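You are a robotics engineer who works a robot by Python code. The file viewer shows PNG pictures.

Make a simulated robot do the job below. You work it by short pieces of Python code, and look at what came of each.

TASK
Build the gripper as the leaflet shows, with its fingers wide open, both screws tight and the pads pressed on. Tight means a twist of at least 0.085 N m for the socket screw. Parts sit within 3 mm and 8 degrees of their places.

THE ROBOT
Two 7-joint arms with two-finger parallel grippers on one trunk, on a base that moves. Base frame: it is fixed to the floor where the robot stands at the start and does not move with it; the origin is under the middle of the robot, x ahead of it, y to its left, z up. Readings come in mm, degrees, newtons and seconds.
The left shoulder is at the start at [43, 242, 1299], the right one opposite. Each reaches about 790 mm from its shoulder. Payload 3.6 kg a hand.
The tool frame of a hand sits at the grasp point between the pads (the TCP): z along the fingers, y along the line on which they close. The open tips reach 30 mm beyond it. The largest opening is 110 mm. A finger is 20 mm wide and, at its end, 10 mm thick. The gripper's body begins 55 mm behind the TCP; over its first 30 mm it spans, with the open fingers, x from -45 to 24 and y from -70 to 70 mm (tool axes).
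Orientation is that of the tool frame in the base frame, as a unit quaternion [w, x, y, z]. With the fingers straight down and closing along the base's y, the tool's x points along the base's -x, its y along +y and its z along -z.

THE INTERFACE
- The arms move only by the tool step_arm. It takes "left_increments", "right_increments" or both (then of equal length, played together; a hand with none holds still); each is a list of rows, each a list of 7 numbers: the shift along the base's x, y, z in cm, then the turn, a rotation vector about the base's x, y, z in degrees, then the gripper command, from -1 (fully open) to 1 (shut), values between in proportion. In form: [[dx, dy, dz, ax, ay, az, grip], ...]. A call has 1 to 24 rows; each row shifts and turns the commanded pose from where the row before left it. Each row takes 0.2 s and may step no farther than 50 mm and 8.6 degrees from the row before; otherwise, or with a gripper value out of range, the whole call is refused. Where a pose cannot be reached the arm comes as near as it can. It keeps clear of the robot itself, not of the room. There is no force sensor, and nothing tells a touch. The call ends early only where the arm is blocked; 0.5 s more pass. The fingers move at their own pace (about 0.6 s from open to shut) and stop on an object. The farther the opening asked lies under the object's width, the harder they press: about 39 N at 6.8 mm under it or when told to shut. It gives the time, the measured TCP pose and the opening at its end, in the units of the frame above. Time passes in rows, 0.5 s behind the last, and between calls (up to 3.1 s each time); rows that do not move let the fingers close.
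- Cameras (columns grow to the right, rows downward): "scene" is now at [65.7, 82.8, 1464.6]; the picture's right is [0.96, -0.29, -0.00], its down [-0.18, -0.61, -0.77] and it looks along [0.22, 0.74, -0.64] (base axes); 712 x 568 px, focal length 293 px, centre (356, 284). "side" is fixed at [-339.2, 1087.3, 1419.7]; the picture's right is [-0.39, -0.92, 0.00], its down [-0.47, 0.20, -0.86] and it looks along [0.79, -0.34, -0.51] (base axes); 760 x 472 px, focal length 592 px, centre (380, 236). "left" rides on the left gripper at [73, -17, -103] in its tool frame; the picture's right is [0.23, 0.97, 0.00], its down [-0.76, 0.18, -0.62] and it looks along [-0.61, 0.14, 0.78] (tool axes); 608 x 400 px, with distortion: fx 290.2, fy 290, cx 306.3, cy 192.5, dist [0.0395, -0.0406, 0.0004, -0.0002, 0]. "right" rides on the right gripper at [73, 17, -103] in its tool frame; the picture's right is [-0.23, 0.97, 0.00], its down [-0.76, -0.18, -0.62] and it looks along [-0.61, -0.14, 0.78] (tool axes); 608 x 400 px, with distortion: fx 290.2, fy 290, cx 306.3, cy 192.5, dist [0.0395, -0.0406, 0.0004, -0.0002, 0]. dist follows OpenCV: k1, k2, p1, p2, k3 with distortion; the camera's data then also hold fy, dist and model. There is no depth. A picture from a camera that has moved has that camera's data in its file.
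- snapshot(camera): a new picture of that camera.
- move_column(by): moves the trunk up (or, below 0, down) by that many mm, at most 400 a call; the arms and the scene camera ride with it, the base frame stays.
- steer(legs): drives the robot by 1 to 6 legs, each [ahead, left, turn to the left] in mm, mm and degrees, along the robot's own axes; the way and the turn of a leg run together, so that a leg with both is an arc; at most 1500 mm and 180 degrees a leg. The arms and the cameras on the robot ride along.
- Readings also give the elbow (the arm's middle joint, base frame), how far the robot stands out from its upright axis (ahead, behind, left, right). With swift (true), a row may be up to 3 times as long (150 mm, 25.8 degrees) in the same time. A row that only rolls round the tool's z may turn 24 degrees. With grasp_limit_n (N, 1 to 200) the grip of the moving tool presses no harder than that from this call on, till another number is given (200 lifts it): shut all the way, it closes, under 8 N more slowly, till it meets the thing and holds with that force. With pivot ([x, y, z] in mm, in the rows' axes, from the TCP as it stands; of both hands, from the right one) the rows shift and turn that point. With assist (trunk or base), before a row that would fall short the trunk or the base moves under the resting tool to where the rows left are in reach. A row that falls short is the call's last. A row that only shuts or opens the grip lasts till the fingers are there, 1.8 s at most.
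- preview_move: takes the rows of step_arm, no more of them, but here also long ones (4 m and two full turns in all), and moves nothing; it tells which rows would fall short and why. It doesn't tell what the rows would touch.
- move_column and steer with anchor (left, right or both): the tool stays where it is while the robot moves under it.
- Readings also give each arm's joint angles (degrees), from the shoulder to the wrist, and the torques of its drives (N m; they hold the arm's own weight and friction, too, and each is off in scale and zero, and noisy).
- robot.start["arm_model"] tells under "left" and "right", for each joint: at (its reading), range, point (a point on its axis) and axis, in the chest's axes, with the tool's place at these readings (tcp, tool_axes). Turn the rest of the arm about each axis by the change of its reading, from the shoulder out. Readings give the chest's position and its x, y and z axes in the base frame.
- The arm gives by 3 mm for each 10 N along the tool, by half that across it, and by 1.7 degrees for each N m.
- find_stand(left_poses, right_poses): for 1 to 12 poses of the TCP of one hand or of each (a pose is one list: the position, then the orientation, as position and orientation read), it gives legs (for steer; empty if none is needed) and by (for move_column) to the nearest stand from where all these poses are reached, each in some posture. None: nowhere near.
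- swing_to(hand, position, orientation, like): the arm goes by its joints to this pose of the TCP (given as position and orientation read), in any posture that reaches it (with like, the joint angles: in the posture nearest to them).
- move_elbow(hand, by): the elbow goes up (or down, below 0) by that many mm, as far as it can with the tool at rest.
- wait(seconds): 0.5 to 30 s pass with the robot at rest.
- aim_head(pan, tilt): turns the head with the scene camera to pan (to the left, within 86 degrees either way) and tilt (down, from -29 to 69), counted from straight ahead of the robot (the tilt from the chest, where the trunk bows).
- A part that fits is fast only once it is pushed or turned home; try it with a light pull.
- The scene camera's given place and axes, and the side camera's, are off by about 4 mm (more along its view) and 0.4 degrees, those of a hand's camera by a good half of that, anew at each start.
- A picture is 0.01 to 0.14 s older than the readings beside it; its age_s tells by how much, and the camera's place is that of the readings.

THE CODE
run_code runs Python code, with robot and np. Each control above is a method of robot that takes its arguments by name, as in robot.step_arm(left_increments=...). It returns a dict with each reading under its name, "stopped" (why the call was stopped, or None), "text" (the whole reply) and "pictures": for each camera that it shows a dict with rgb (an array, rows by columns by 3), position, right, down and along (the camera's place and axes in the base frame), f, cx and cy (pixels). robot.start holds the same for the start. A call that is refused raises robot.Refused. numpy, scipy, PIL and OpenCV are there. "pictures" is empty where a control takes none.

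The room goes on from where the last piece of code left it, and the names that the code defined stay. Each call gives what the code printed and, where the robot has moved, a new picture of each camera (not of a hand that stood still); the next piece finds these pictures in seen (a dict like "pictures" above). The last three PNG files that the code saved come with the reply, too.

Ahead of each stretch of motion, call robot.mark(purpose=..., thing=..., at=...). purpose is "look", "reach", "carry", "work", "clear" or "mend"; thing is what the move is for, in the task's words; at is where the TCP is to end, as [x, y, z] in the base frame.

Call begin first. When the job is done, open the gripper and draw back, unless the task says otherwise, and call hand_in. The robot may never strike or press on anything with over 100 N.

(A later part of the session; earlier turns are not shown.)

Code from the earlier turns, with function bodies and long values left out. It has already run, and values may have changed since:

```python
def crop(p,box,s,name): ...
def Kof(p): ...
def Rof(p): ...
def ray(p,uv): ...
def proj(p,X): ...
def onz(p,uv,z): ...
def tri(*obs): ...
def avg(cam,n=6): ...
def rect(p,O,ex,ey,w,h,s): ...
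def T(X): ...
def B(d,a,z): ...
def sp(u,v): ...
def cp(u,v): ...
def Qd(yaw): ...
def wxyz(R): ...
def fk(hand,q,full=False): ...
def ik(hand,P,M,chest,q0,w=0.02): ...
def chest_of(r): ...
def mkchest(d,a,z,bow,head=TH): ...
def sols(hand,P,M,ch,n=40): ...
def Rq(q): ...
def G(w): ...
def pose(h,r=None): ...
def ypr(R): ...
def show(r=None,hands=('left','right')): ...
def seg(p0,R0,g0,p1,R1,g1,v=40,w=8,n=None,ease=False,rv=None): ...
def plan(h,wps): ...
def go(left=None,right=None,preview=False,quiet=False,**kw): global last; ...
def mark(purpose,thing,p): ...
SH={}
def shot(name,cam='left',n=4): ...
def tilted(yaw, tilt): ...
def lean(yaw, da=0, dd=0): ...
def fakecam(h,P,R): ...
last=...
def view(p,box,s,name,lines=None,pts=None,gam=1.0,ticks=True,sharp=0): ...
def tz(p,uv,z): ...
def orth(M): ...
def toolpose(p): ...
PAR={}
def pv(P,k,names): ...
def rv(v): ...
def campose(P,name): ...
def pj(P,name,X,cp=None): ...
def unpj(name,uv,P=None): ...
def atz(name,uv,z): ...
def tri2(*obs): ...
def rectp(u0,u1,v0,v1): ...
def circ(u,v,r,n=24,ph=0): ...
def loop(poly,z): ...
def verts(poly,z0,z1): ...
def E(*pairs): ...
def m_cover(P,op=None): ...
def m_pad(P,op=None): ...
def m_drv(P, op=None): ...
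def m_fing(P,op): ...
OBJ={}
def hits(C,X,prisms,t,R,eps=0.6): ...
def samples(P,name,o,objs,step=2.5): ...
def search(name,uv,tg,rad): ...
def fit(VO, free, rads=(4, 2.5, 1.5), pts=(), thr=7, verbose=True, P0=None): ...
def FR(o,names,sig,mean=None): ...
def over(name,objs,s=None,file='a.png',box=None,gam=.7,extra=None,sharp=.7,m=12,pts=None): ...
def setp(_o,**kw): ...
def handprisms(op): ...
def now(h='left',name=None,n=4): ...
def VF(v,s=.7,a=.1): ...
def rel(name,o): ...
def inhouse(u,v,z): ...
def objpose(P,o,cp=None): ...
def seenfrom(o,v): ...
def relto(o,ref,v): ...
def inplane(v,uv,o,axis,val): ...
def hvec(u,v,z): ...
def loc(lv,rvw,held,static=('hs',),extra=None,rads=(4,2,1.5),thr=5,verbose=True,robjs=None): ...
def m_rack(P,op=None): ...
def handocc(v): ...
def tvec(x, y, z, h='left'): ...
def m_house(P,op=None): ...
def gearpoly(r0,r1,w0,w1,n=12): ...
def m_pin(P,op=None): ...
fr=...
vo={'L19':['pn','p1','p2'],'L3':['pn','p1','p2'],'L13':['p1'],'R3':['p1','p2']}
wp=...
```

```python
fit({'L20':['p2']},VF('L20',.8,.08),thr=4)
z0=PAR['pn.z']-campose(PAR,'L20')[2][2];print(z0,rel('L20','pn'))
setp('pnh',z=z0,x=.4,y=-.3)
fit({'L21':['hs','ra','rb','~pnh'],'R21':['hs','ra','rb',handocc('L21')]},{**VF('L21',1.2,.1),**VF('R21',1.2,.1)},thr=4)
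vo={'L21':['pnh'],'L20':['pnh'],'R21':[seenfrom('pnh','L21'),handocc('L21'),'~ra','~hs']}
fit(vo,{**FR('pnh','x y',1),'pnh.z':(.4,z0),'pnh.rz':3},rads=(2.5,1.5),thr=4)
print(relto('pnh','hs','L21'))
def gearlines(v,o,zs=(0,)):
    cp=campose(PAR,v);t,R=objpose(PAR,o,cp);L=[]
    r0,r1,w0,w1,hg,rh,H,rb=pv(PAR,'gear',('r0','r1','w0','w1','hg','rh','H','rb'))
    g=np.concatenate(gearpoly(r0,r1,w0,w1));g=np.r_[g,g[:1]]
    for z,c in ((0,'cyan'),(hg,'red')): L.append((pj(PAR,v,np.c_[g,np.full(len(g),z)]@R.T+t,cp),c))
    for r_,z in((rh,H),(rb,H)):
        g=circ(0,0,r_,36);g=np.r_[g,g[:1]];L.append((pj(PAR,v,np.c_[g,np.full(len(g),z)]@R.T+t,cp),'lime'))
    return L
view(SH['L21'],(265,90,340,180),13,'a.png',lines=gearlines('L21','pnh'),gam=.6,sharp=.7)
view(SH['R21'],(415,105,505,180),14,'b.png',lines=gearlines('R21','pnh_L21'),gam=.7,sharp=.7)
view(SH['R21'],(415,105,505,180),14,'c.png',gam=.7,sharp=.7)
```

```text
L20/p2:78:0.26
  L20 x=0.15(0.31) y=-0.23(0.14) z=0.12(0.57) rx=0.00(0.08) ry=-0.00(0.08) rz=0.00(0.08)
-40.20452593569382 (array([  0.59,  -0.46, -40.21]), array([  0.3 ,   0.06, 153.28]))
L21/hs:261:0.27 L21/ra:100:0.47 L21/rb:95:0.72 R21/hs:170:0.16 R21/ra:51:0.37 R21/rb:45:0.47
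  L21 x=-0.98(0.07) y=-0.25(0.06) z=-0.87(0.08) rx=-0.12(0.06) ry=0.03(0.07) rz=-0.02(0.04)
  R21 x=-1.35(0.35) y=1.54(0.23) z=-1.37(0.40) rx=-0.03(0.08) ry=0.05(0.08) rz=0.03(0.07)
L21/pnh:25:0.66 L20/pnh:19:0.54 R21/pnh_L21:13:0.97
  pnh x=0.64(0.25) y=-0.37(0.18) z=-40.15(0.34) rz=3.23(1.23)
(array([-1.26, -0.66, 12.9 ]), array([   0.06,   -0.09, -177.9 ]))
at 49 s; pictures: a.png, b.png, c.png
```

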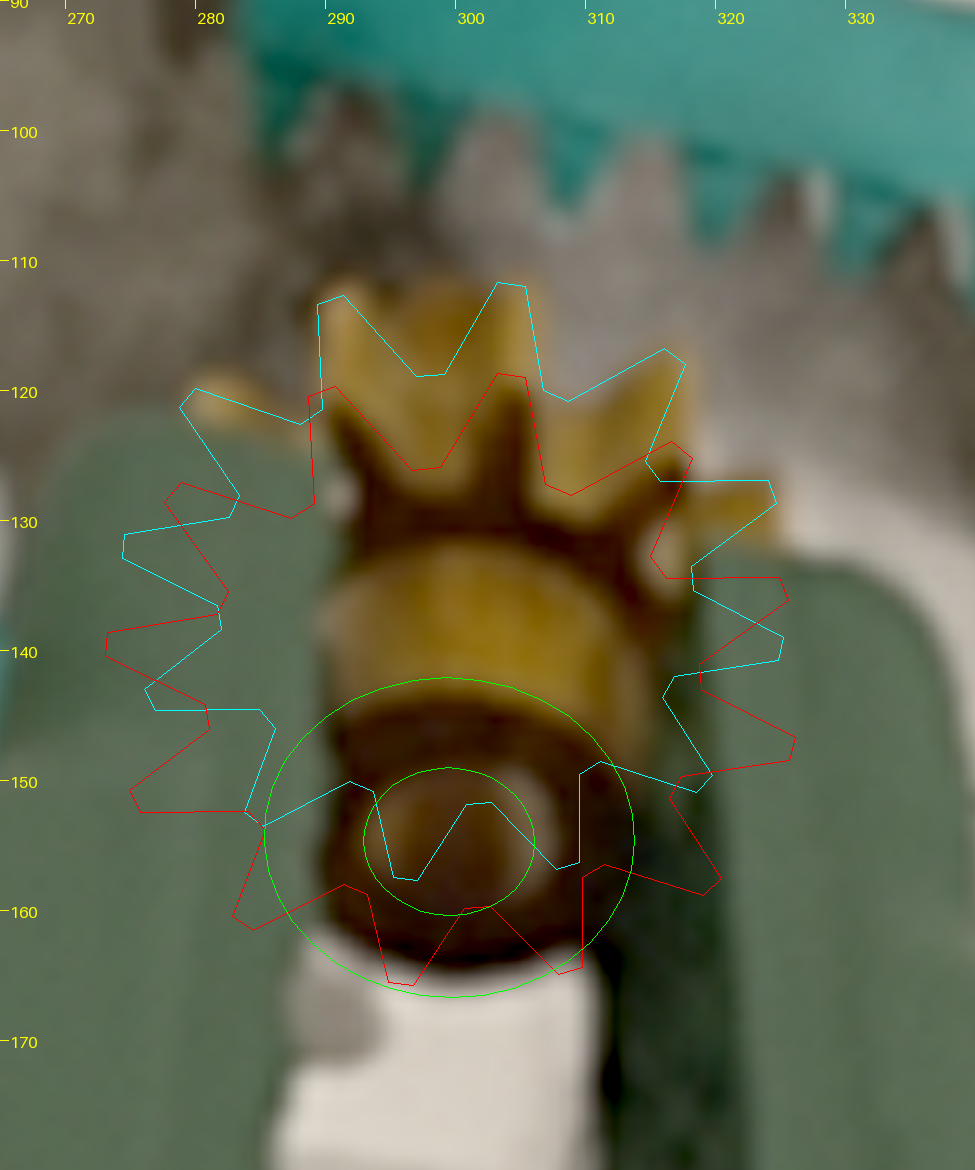

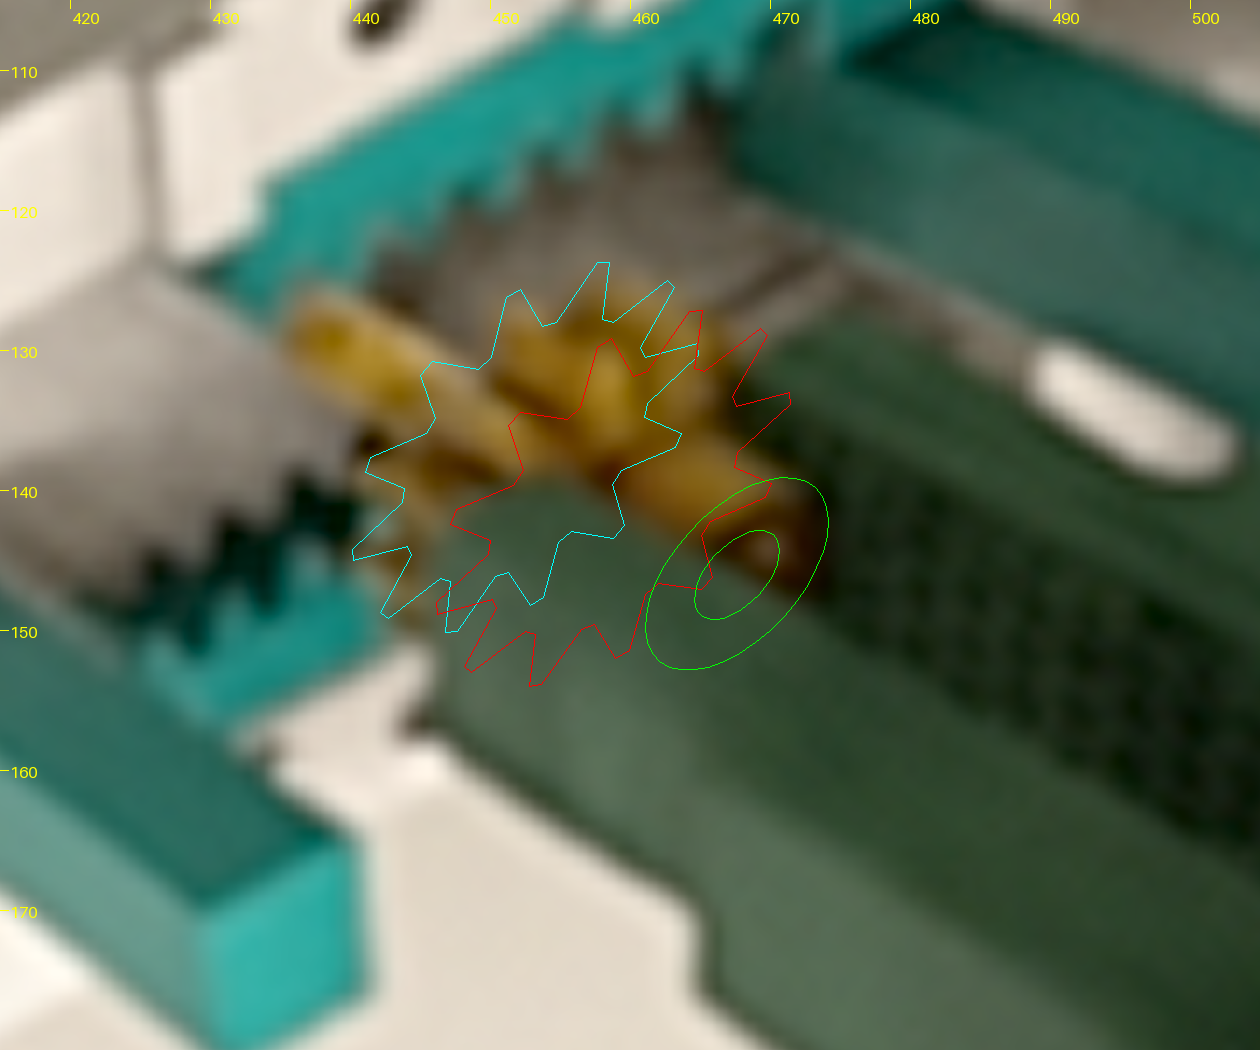

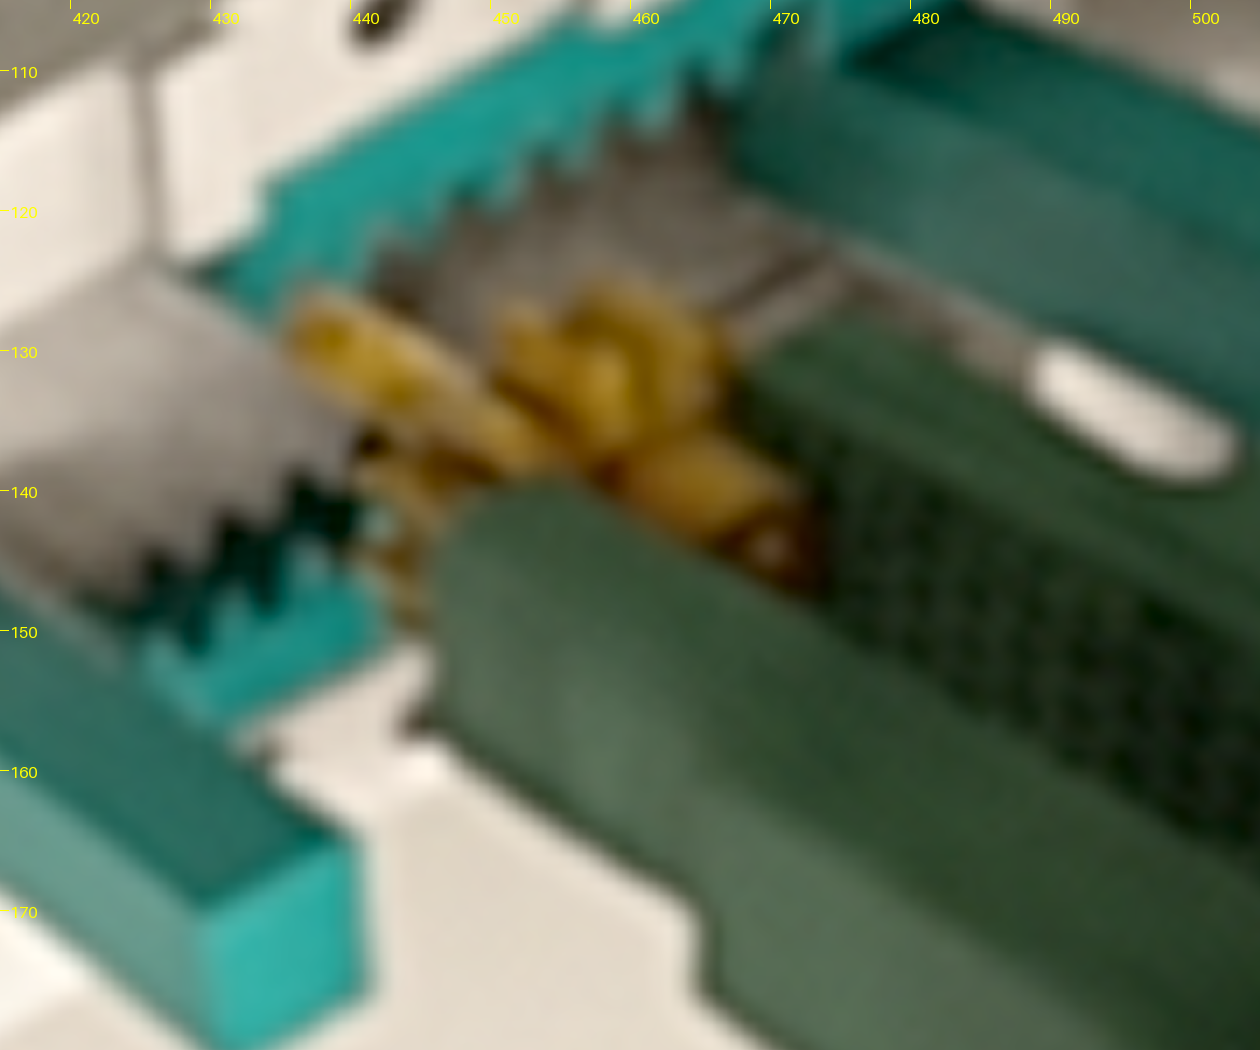

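```python
go(left=[dict(dp=hvec(1.26,.66,-4),n=1),dict(dp=hvec(0,0,-2.7),n=1),dict(n=1)])
now('left','L22');now('right','R22')
def locH(lv,rv_=None,st=('hs','ra','rb'),occ=()):
    vo={lv:list(st)+['~'+o for o in occ]};fr=VF(lv,1.2,.1)
    if rv_: vo[rv_]=list(st)+[handocc(lv)]+['~'+seenfrom(o,lv) for o in occ];fr.update(VF(rv_,1.2,.1))
    fit(vo,fr,thr=4,rads=(4,2,1.5));return vo
locH('L22','R22',occ=['pnh']);print(relto('pnh','hs','L22'))
view(SH['L22'],(265,90,340,180),13,'a.png',lines=gearlines('L22','pnh'),gam=.6,sharp=.7)
view(SH['R22'],(415,105,505,180),14,'b.png',lines=gearlines('R22','pnh_L22'),gam=.7,sharp=.7)
```

```text
left T [545.53 475.75 958.3 ] yaw,tilt [-164.42   -0.11    0.01] err [-0.23 -0.16  0.47] [-0.04  0.11  0.08] open 12.7 
   q [87.2, 5.3, -80.9, 93.5, 120.6, -122.2, -36.4] tau [13.68, -0.22, 6.67, 0.14, -0.3, -0.15, 0.01]
t 49.7 stopped None
L22 tool [546.9  475.06 956.98] [-164.25    0.05    0.09] cam-cmd [ 1.15 -0.85 -0.85] [ 0.09 -0.05  0.25] open 12.7
R22 tool [ 475.98  288.68 1025.33] [ 7.61  0.11 19.43] cam-cmd [ 0.98 -1.32  0.33] [-0.17 -0.15  0.08] open 36.3
L22/hs:272:0.26 L22/ra:106:0.52 L22/rb:103:0.74 R22/hs:162:0.15 R22/ra:52:0.39 R22/rb:45:0.32
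  L22 x=-1.24(0.06) y=0.11(0.05) z=0.66(0.07) rx=-0.15(0.06) ry=-0.00(0.07) rz=-0.02(0.04)
  R22 x=-1.23(0.36) y=1.73(0.23) z=-1.49(0.40) rx=-0.02(0.08) ry=0.07(0.08) rz=0.03(0.07)
(array([0.35, 0.32, 5.96]), array([   0.05,   -0.11, -177.9 ]))
at 50 s; pictures: scene, left, side, a.png, b.png
```

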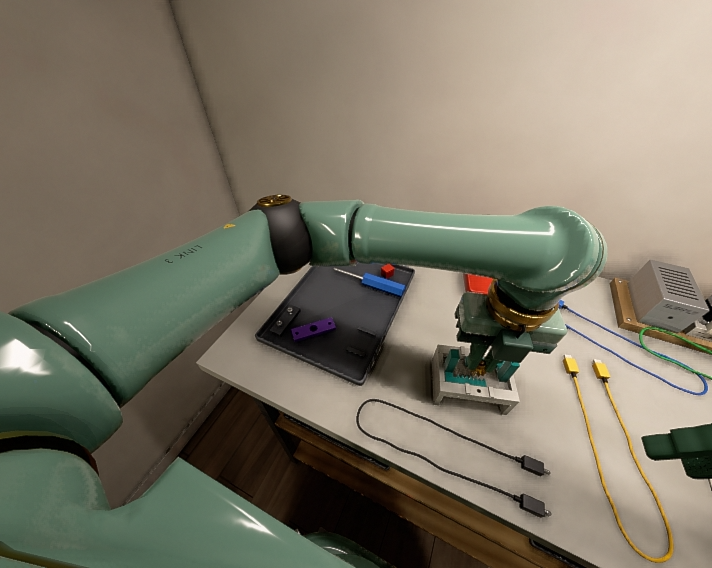

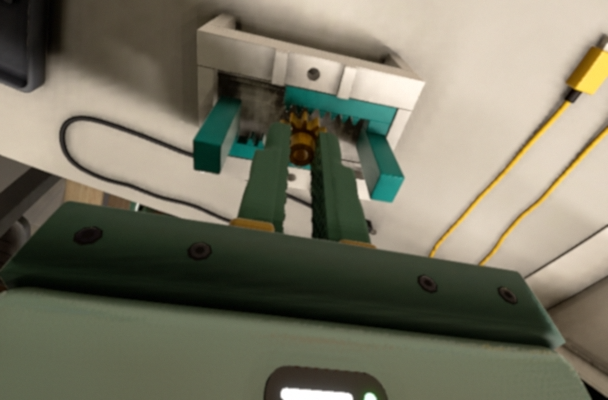

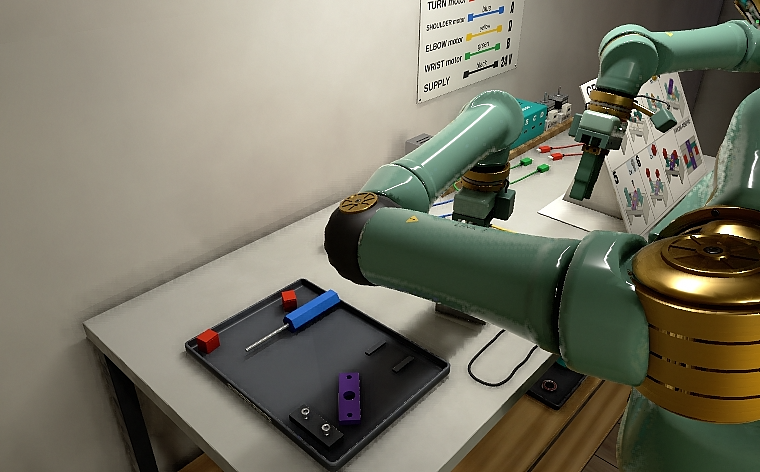

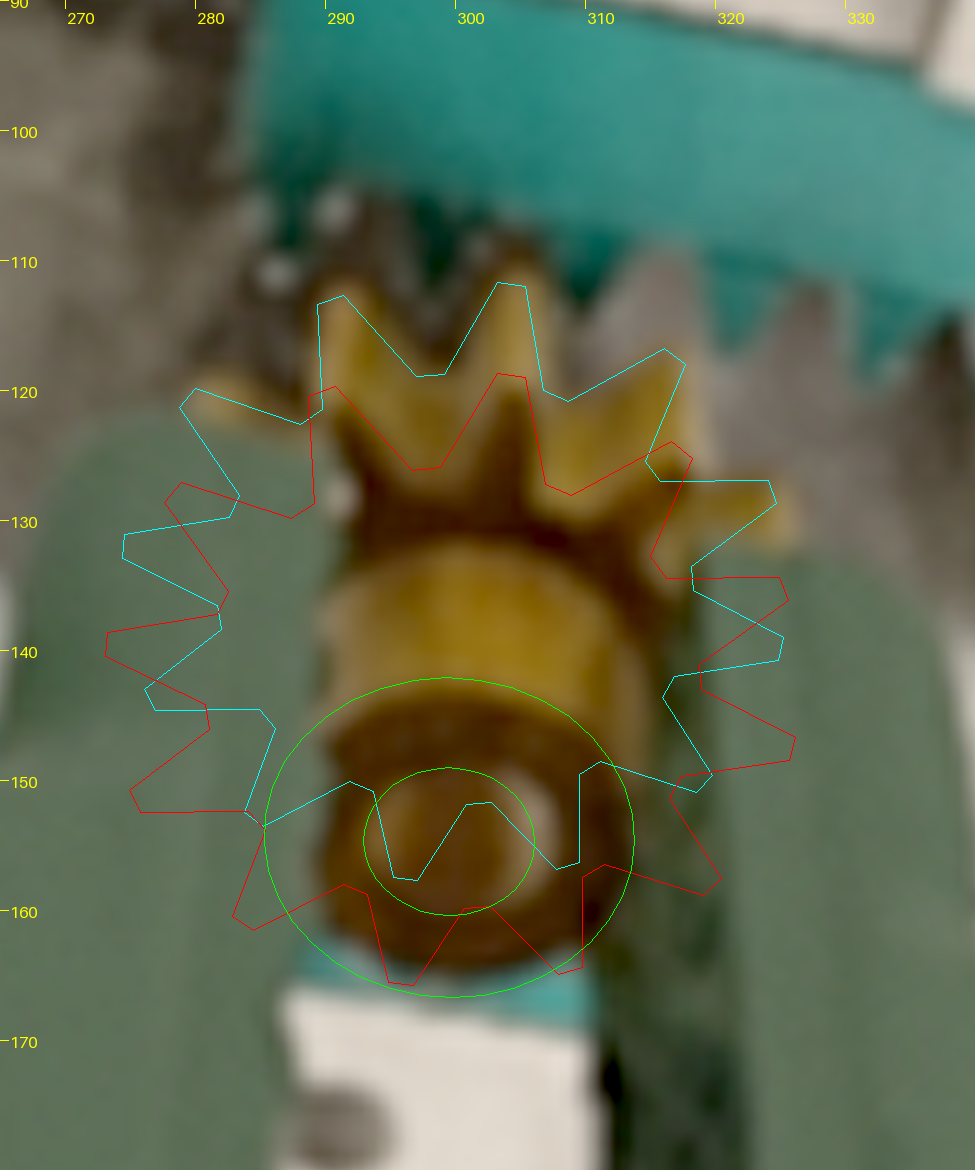

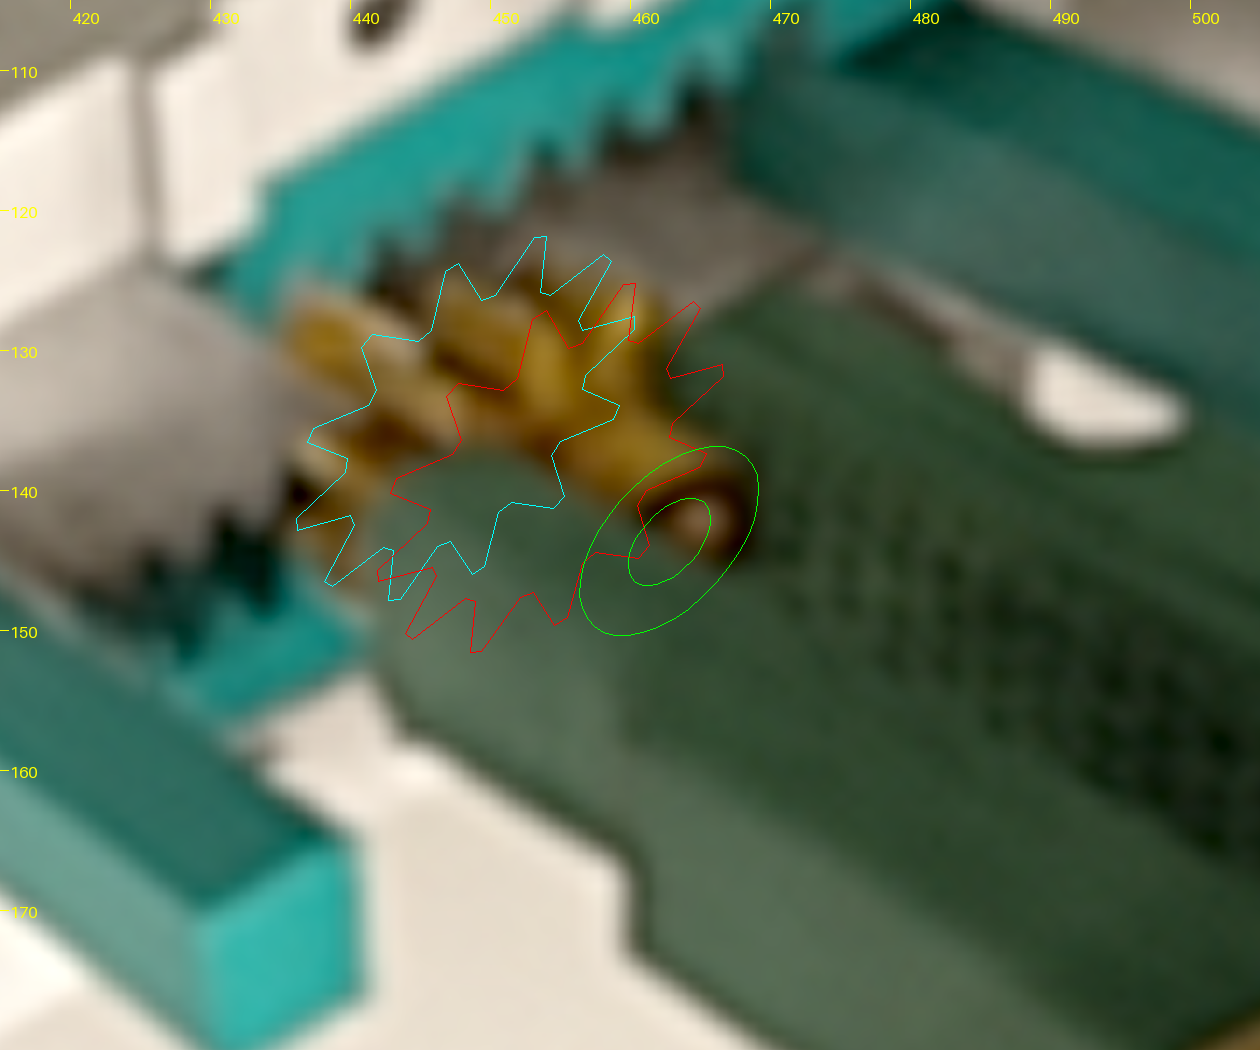

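```python
go(left=[dict(dp=hvec(-.35,-.1,-1),n=1),dict(dp=hvec(0,0,-5),n=3)])
now('left','L23');now('right','R23')
locH('L23','R23',occ=['pnh']);print(relto('pnh','hs','L23'))
view(SH['L23'],(265,90,340,180),13,'a.png',lines=gearlines('L23','pnh'),gam=.6,sharp=.7)
```

```text
left T [545.   475.55 951.8 ] yaw,tilt [-164.32    0.01    0.11] err [-0.45 -0.16 -0.03] [0.11 0.04 0.18] open 12.7 
   q [86.3, 5.4, -81.2, 93.7, 119.5, -121.7, -36.5] tau [14.5, -0.67, 7.28, 0.86, 0.0, -0.01, 0.01]
t 50.9 stopped None
L23 tool [544.52 476.29 951.5 ] [-164.36    0.06    0.06] cam-cmd [-0.93  0.58 -0.33] [ 0.06 -0.06  0.14] open 12.7
R23 tool [ 476.15  288.6  1025.22] [ 7.61  0.11 19.44] cam-cmd [ 1.15 -1.4   0.22] [-0.17 -0.14  0.08] open 36.3
L23/hs:281:0.30 L23/ra:113:0.51 L23/rb:109:0.86 R23/hs:165:0.18 R23/ra:51:0.43 R23/rb:41:0.43
  L23 x=0.18(0.05) y=-0.89(0.05) z=-0.39(0.07) rx=-0.10(0.06) ry=-0.07(0.06) rz=0.10(0.04)
  R23 x=-1.20(0.36) y=1.69(0.23) z=-1.41(0.40) rx=-0.02(0.08) ry=0.04(0.08) rz=0.03(0.07)
(array([-0.46,  0.81, -0.57]), array([   0.17,   -0.13, -177.9 ]))
at 51 s; pictures: scene, left, side, a.png
```

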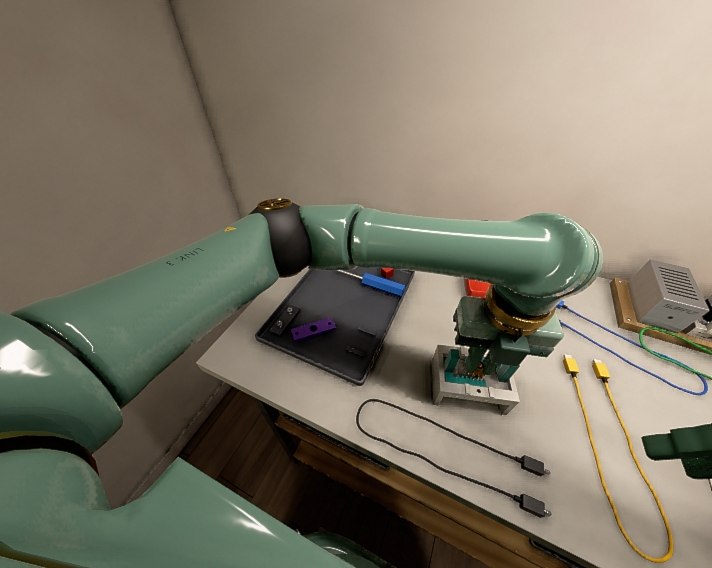

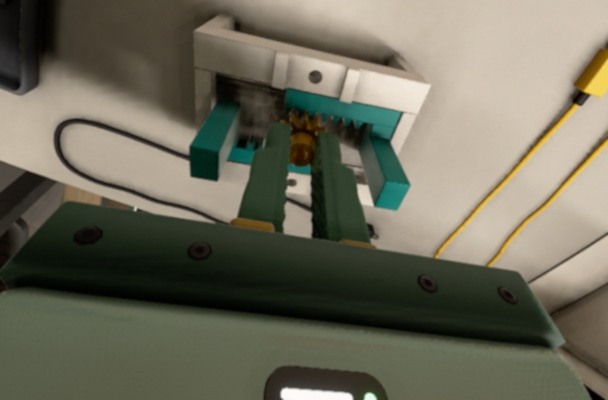

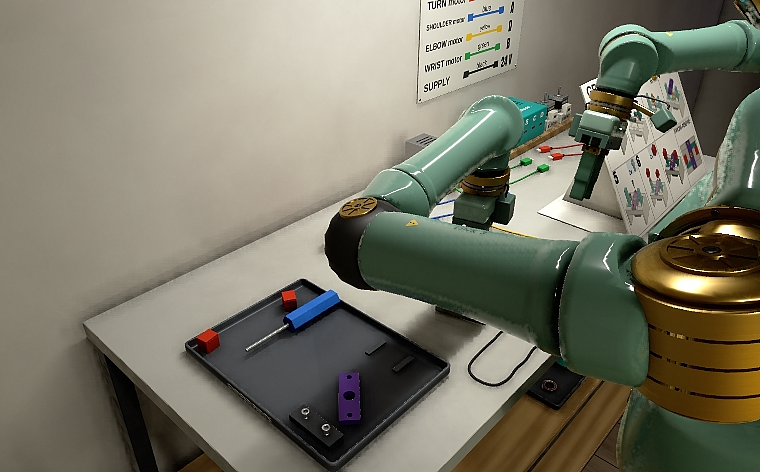

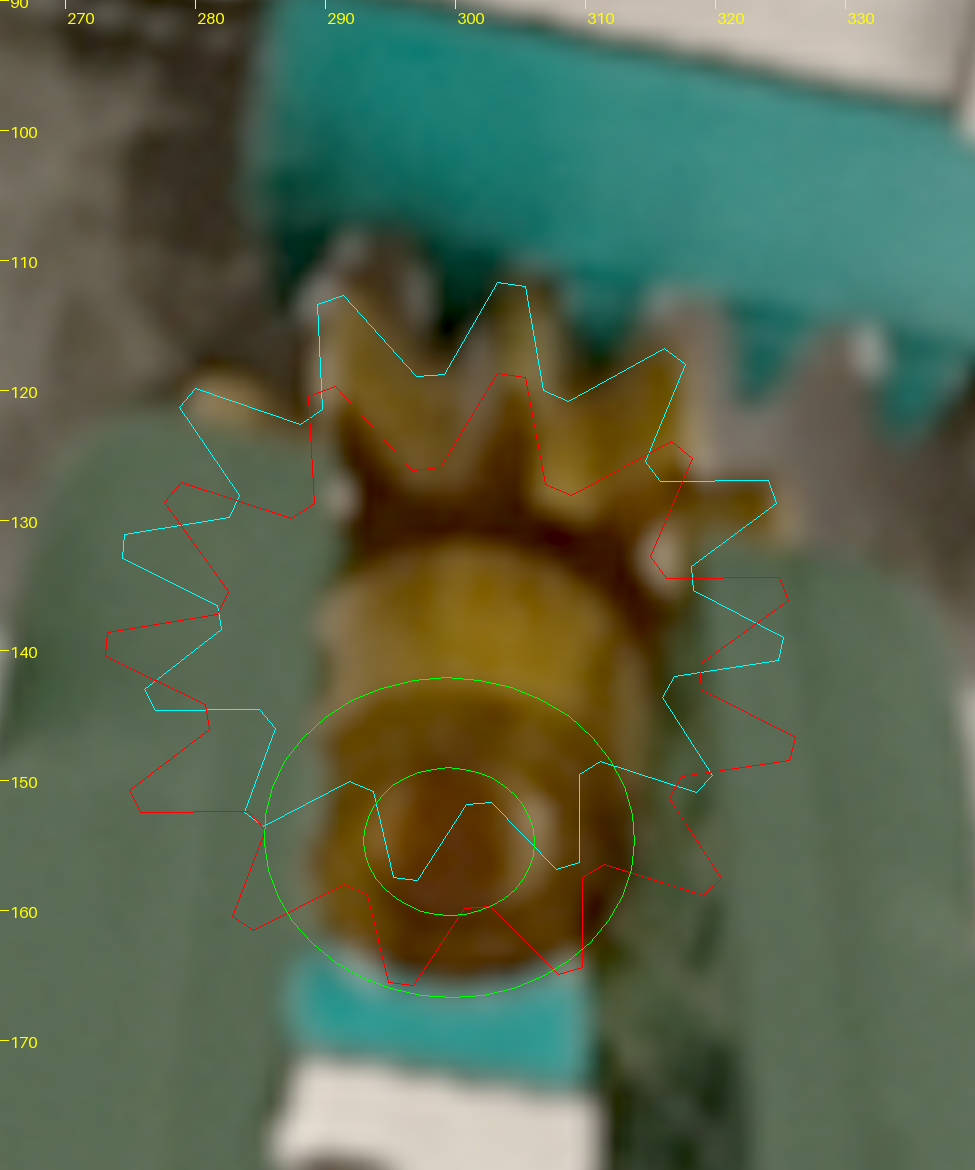

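```python
go(left=[dict(dp=hvec(.2,-.3,-2),n=1),dict(dp=hvec(0,0,-7.3),n=3)])
now('left','L24');now('right','R24')
locH('L24','R24',occ=['pnh']);print(relto('pnh','hs','L24'))
view(SH['L24'],(265,90,340,180),13,'a.png',lines=gearlines('L24','pnh'),gam=.6,sharp=.7)
```

```text
left T [545.38 474.94 942.7 ] yaw,tilt [-164.32   -0.11    0.12] err [-0.35 -0.54  0.17] [0.07 0.15 0.18] open 12.7 
   q [85.1, 5.2, -81.4, 93.1, 118.0, -121.2, -37.2] tau [14.69, -1.86, 7.03, 0.56, -0.24, -0.06, 0.03]
t 51.9 stopped None
L24 tool [546.55 474.36 941.63] [-164.27    0.07    0.14] cam-cmd [ 0.82 -1.13 -0.9 ] [ 0.14 -0.07  0.23] open 12.7
R24 tool [ 476.02  288.76 1025.32] [ 7.61  0.11 19.43] cam-cmd [ 1.02 -1.24  0.32] [-0.18 -0.15  0.08] open 36.3
L24/hs:294:0.28 L24/ra:121:0.60 L24/rb:118:0.83 R24/hs:158:0.17 R24/ra:52:0.38 R24/rb:41:0.29
  L24 x=-1.49(0.04) y=0.43(0.04) z=0.33(0.06) rx=-0.09(0.05) ry=-0.00(0.06) rz=-0.01(0.04)
  R24 x=-1.28(0.35) y=1.77(0.23) z=-1.42(0.40) rx=-0.02(0.08) ry=0.04(0.08) rz=0.04(0.07)
(array([-0.3 ,  0.2 , -9.71]), array([   0.13,    0.04, -177.91]))
at 52 s; pictures: scene, left, side, a.png
```

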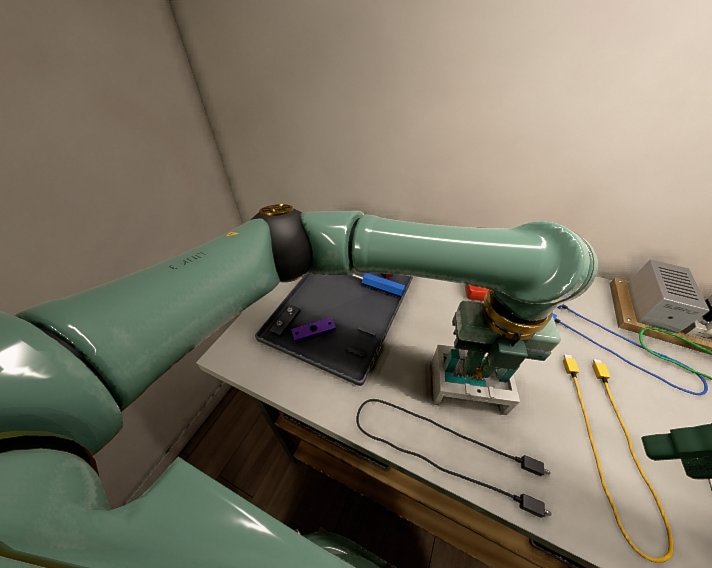

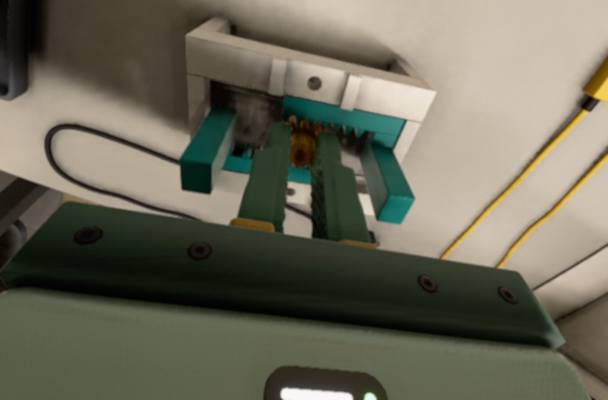

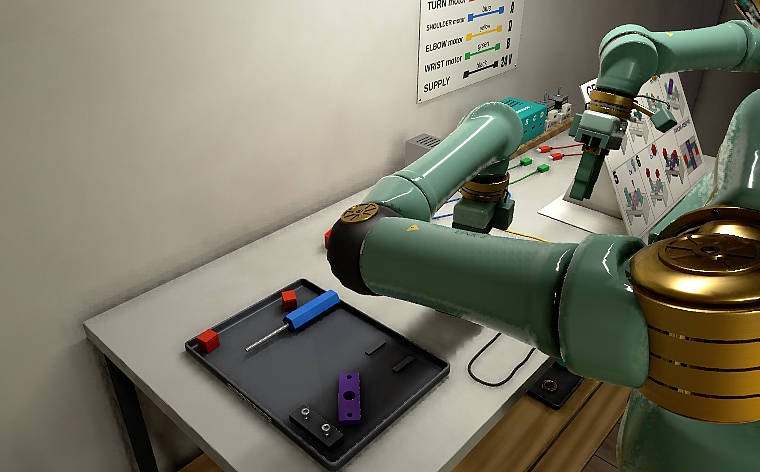

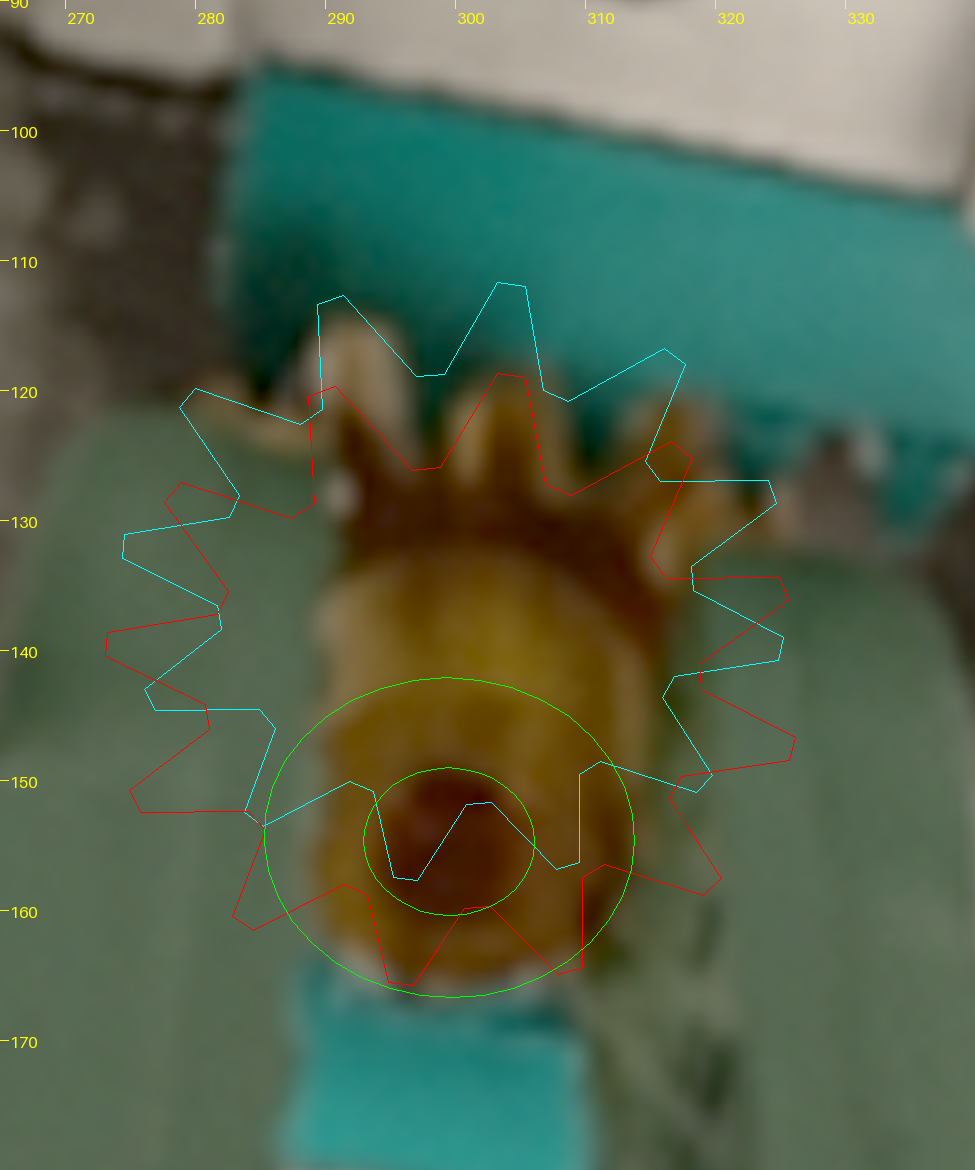

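```python
mark("clear","pinion",inhouse(0,0,95))
go(left=[dict(dp=(0,0,.5),g=G(26),n=2),dict(dp=(0,0,30),g=G(28),n=1),dict(dp=hvec(4,0,32),g=G(40),n=1)])
now('left','L25');now('right','R25')
OBJ['pg']=(m_pin,'hs');setp('pg',x=0,y=0,z=-9.5,rz=2)
vo={'L25':['hs','ra','rb','pg'],'R25':['hs','ra','rb','pg',handocc('L25')]}
fit(vo,{**VF('L25',1.2,.1),**VF('R25',1.2,.1),**FR('pg','x y z rz',1.5),**FR('ra','x y z rz',1),**FR('rb','x y z rz',1)},thr=4)
over('L25',vo['L25'],file='a.png',gam=.8)
over('R25',vo['R25'],file='b.png',gam=.8)
```

```text
left T [ 548.73  477.26 1007.  ] yaw,tilt [-164.32   -0.11    0.12] err [-0.82  0.62  1.97] [0.07 0.15 0.18] open 39.8 
   q [94.5, 5.3, -80.5, 93.0, 128.9, -123.6, -34.8] tau [14.76, -0.73, 7.35, -0.45, -0.13, -0.07, 0.02]
t 53.4 stopped None
L25 tool [ 548.09  476.49 1005.37] [-164.26   -0.15    0.17] cam-cmd [-1.46 -0.15  0.34] [0.17 0.15 0.24] open 39.8
R25 tool [ 476.08  288.73 1025.2 ] [ 7.61  0.09 19.43] cam-cmd [ 1.08 -1.27  0.2 ] [-0.17 -0.13  0.08] open 36.3
L25/hs:237:0.23 L25/ra:55:0.27 L25/rb:55:0.42 L25/pg:57:0.23 R25/hs:200:0.19 R25/ra:54:0.28 R25/rb:58:0.27 R25/pg:55:0.24
  L25 x=0.15(0.14) y=-0.13(0.15) z=0.09(0.14) rx=0.02(0.08) ry=-0.04(0.08) rz=-0.02(0.05)
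  R25 x=-1.17(0.34) y=1.96(0.24) z=-1.68(0.43) rx=-0.00(0.08) ry=0.04(0.07) rz=0.01(0.07)
  pg x=0.08(0.08) y=-0.33(0.09) z=-8.84(0.13) rz=2.33(0.46)
  ra x=-0.00(0.13) y=-41.79(0.10) z=-9.68(0.19) rz=0.20(0.45)
  rb x=0.31(0.13) y=40.98(0.09) z=-9.63(0.20) rz=178.89(0.47)
at 53 s; pictures: scene, left, side, a.png, b.png
```

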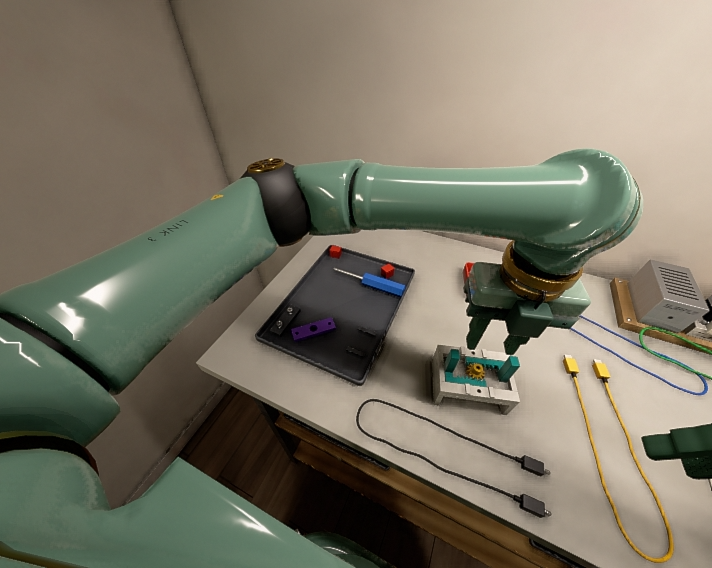

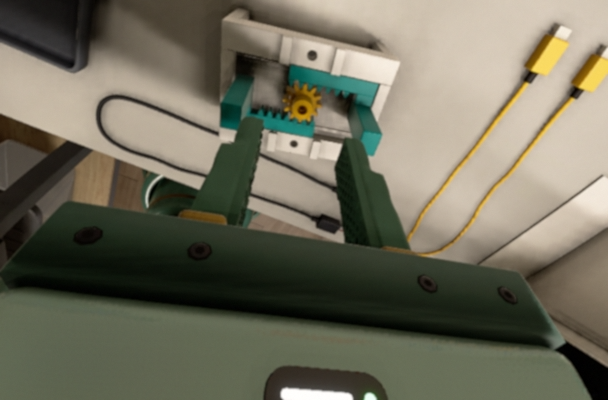

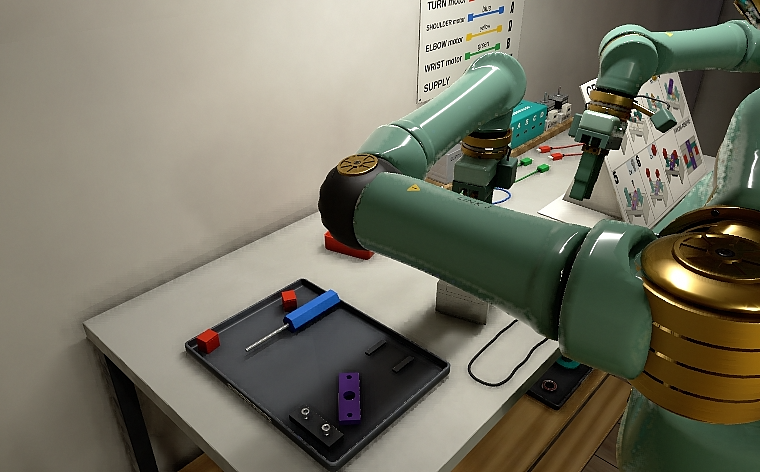

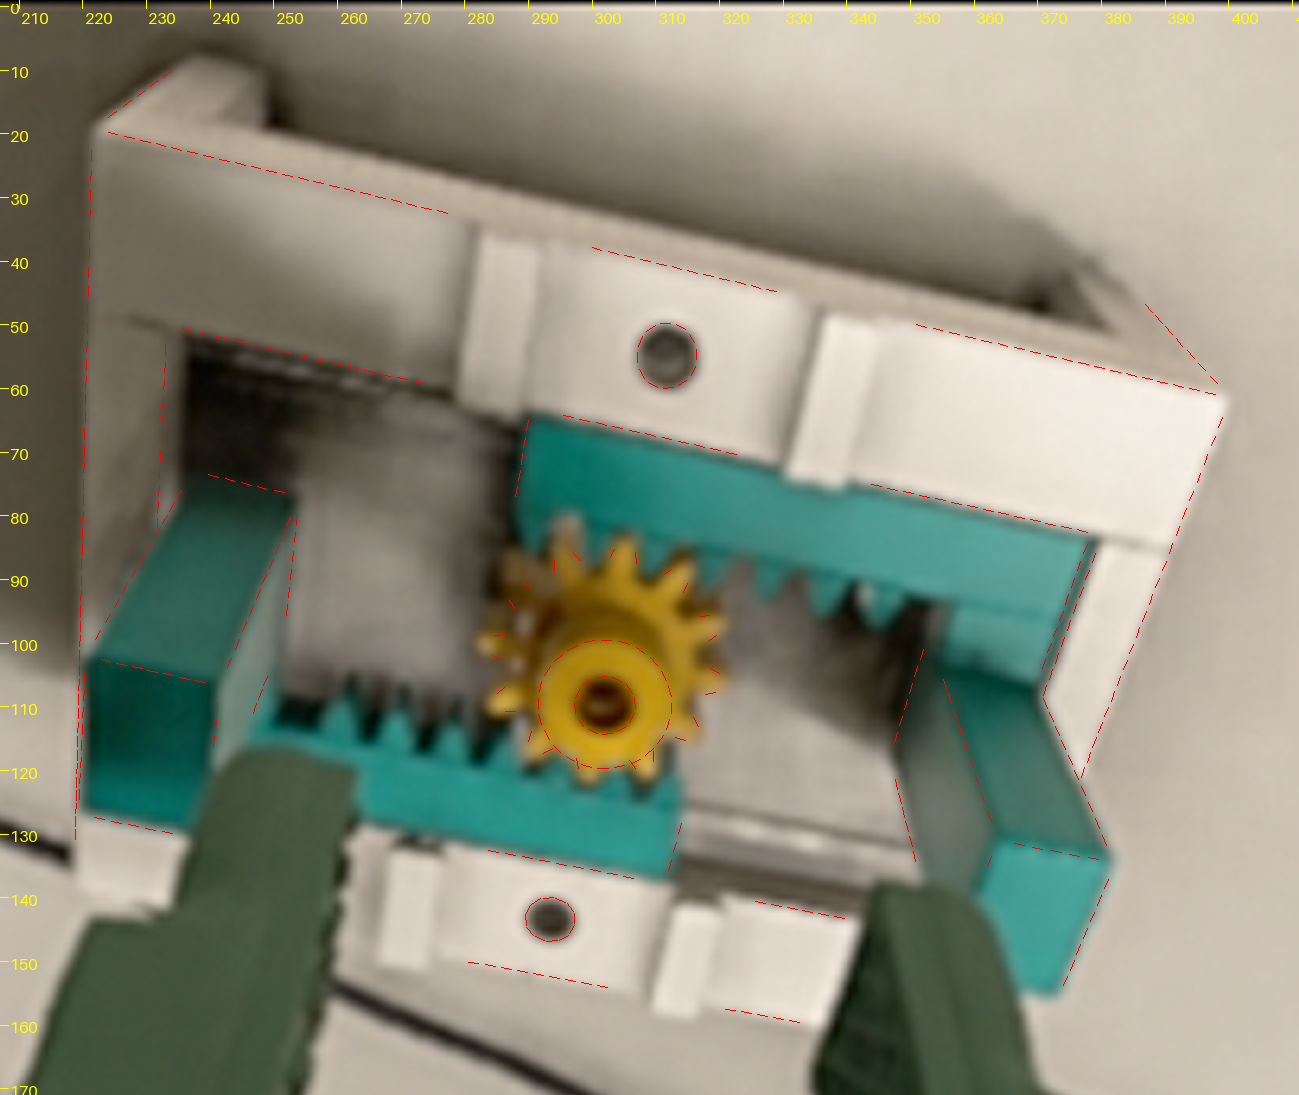

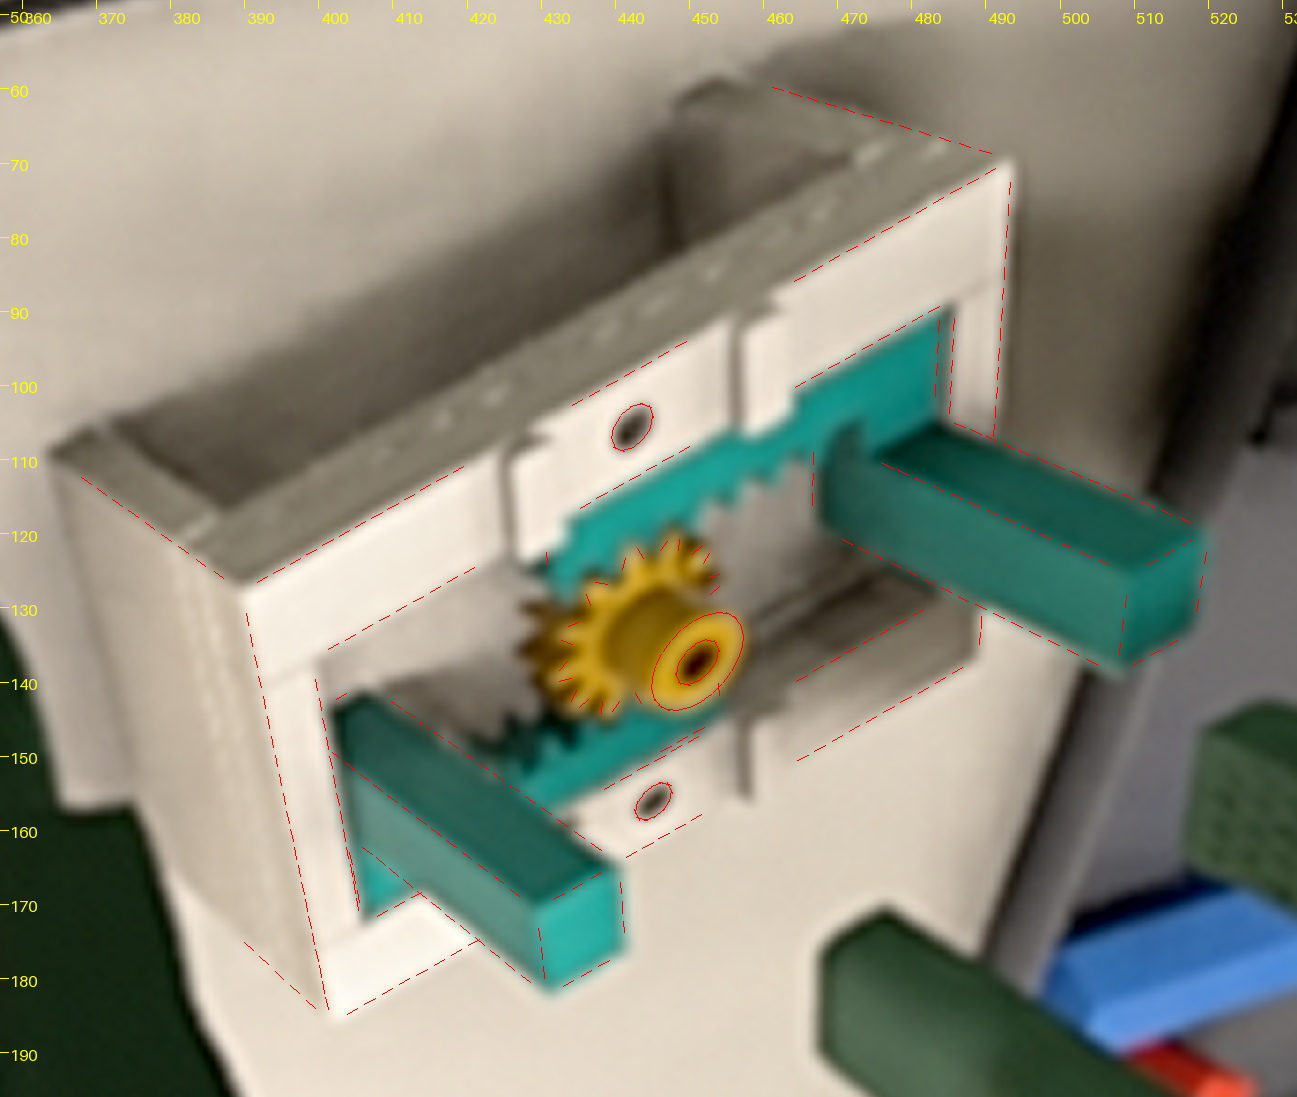

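```python
mark("reach","cover",(530.8,760.6,895.5))
wp=[dict(p=(540,600,1000),roll=-24,n=3,g=G(46)),dict(p=(531.5,745,965),roll=-33,n=4),dict(p=(530.8,760.6,940),yaw=-224.1,n=2),dict(p=(530.8,760.6,925),n=2)]
go(left=wp,preview=True)
go(left=wp)
now('left','L26')
fit({'L26':['cv']},VF('L26',1.2,.1),thr=4);print(rel('L26','cv'))
over('L26',['cv','fl'],file='a.png',gam=.8)
```

```text
11 rows; every row is in reach
left T [529.67 762.59 923.2 ] yaw,tilt [136.11   0.16   0.03] err [-1.13  1.99 -1.8 ] [ 0.09 -0.13  0.21] open 45.7 
   q [55.3, 49.9, -48.4, 121.4, 121.3, -137.6, -114.1] tau [10.94, 4.06, 6.11, 1.9, -0.08, -0.05, 0.07]
t 56.0 stopped None
L26 tool [530.17 760.14 922.82] [136.15   0.1    0.05] cam-cmd [-0.63 -0.46 -2.18] [ 0.05 -0.1   0.25] open 45.7
L26/cv:183:0.18
  L26 x=-0.34(0.11) y=1.22(0.10) z=0.74(0.27) rx=-0.03(0.10) ry=-0.02(0.10) rz=-0.01(0.07)
(array([ -1.13,  -0.03, -52.83]), array([ -0.12,  -0.16, 179.76]))
at 56 s; pictures: scene, left, side, a.png
```

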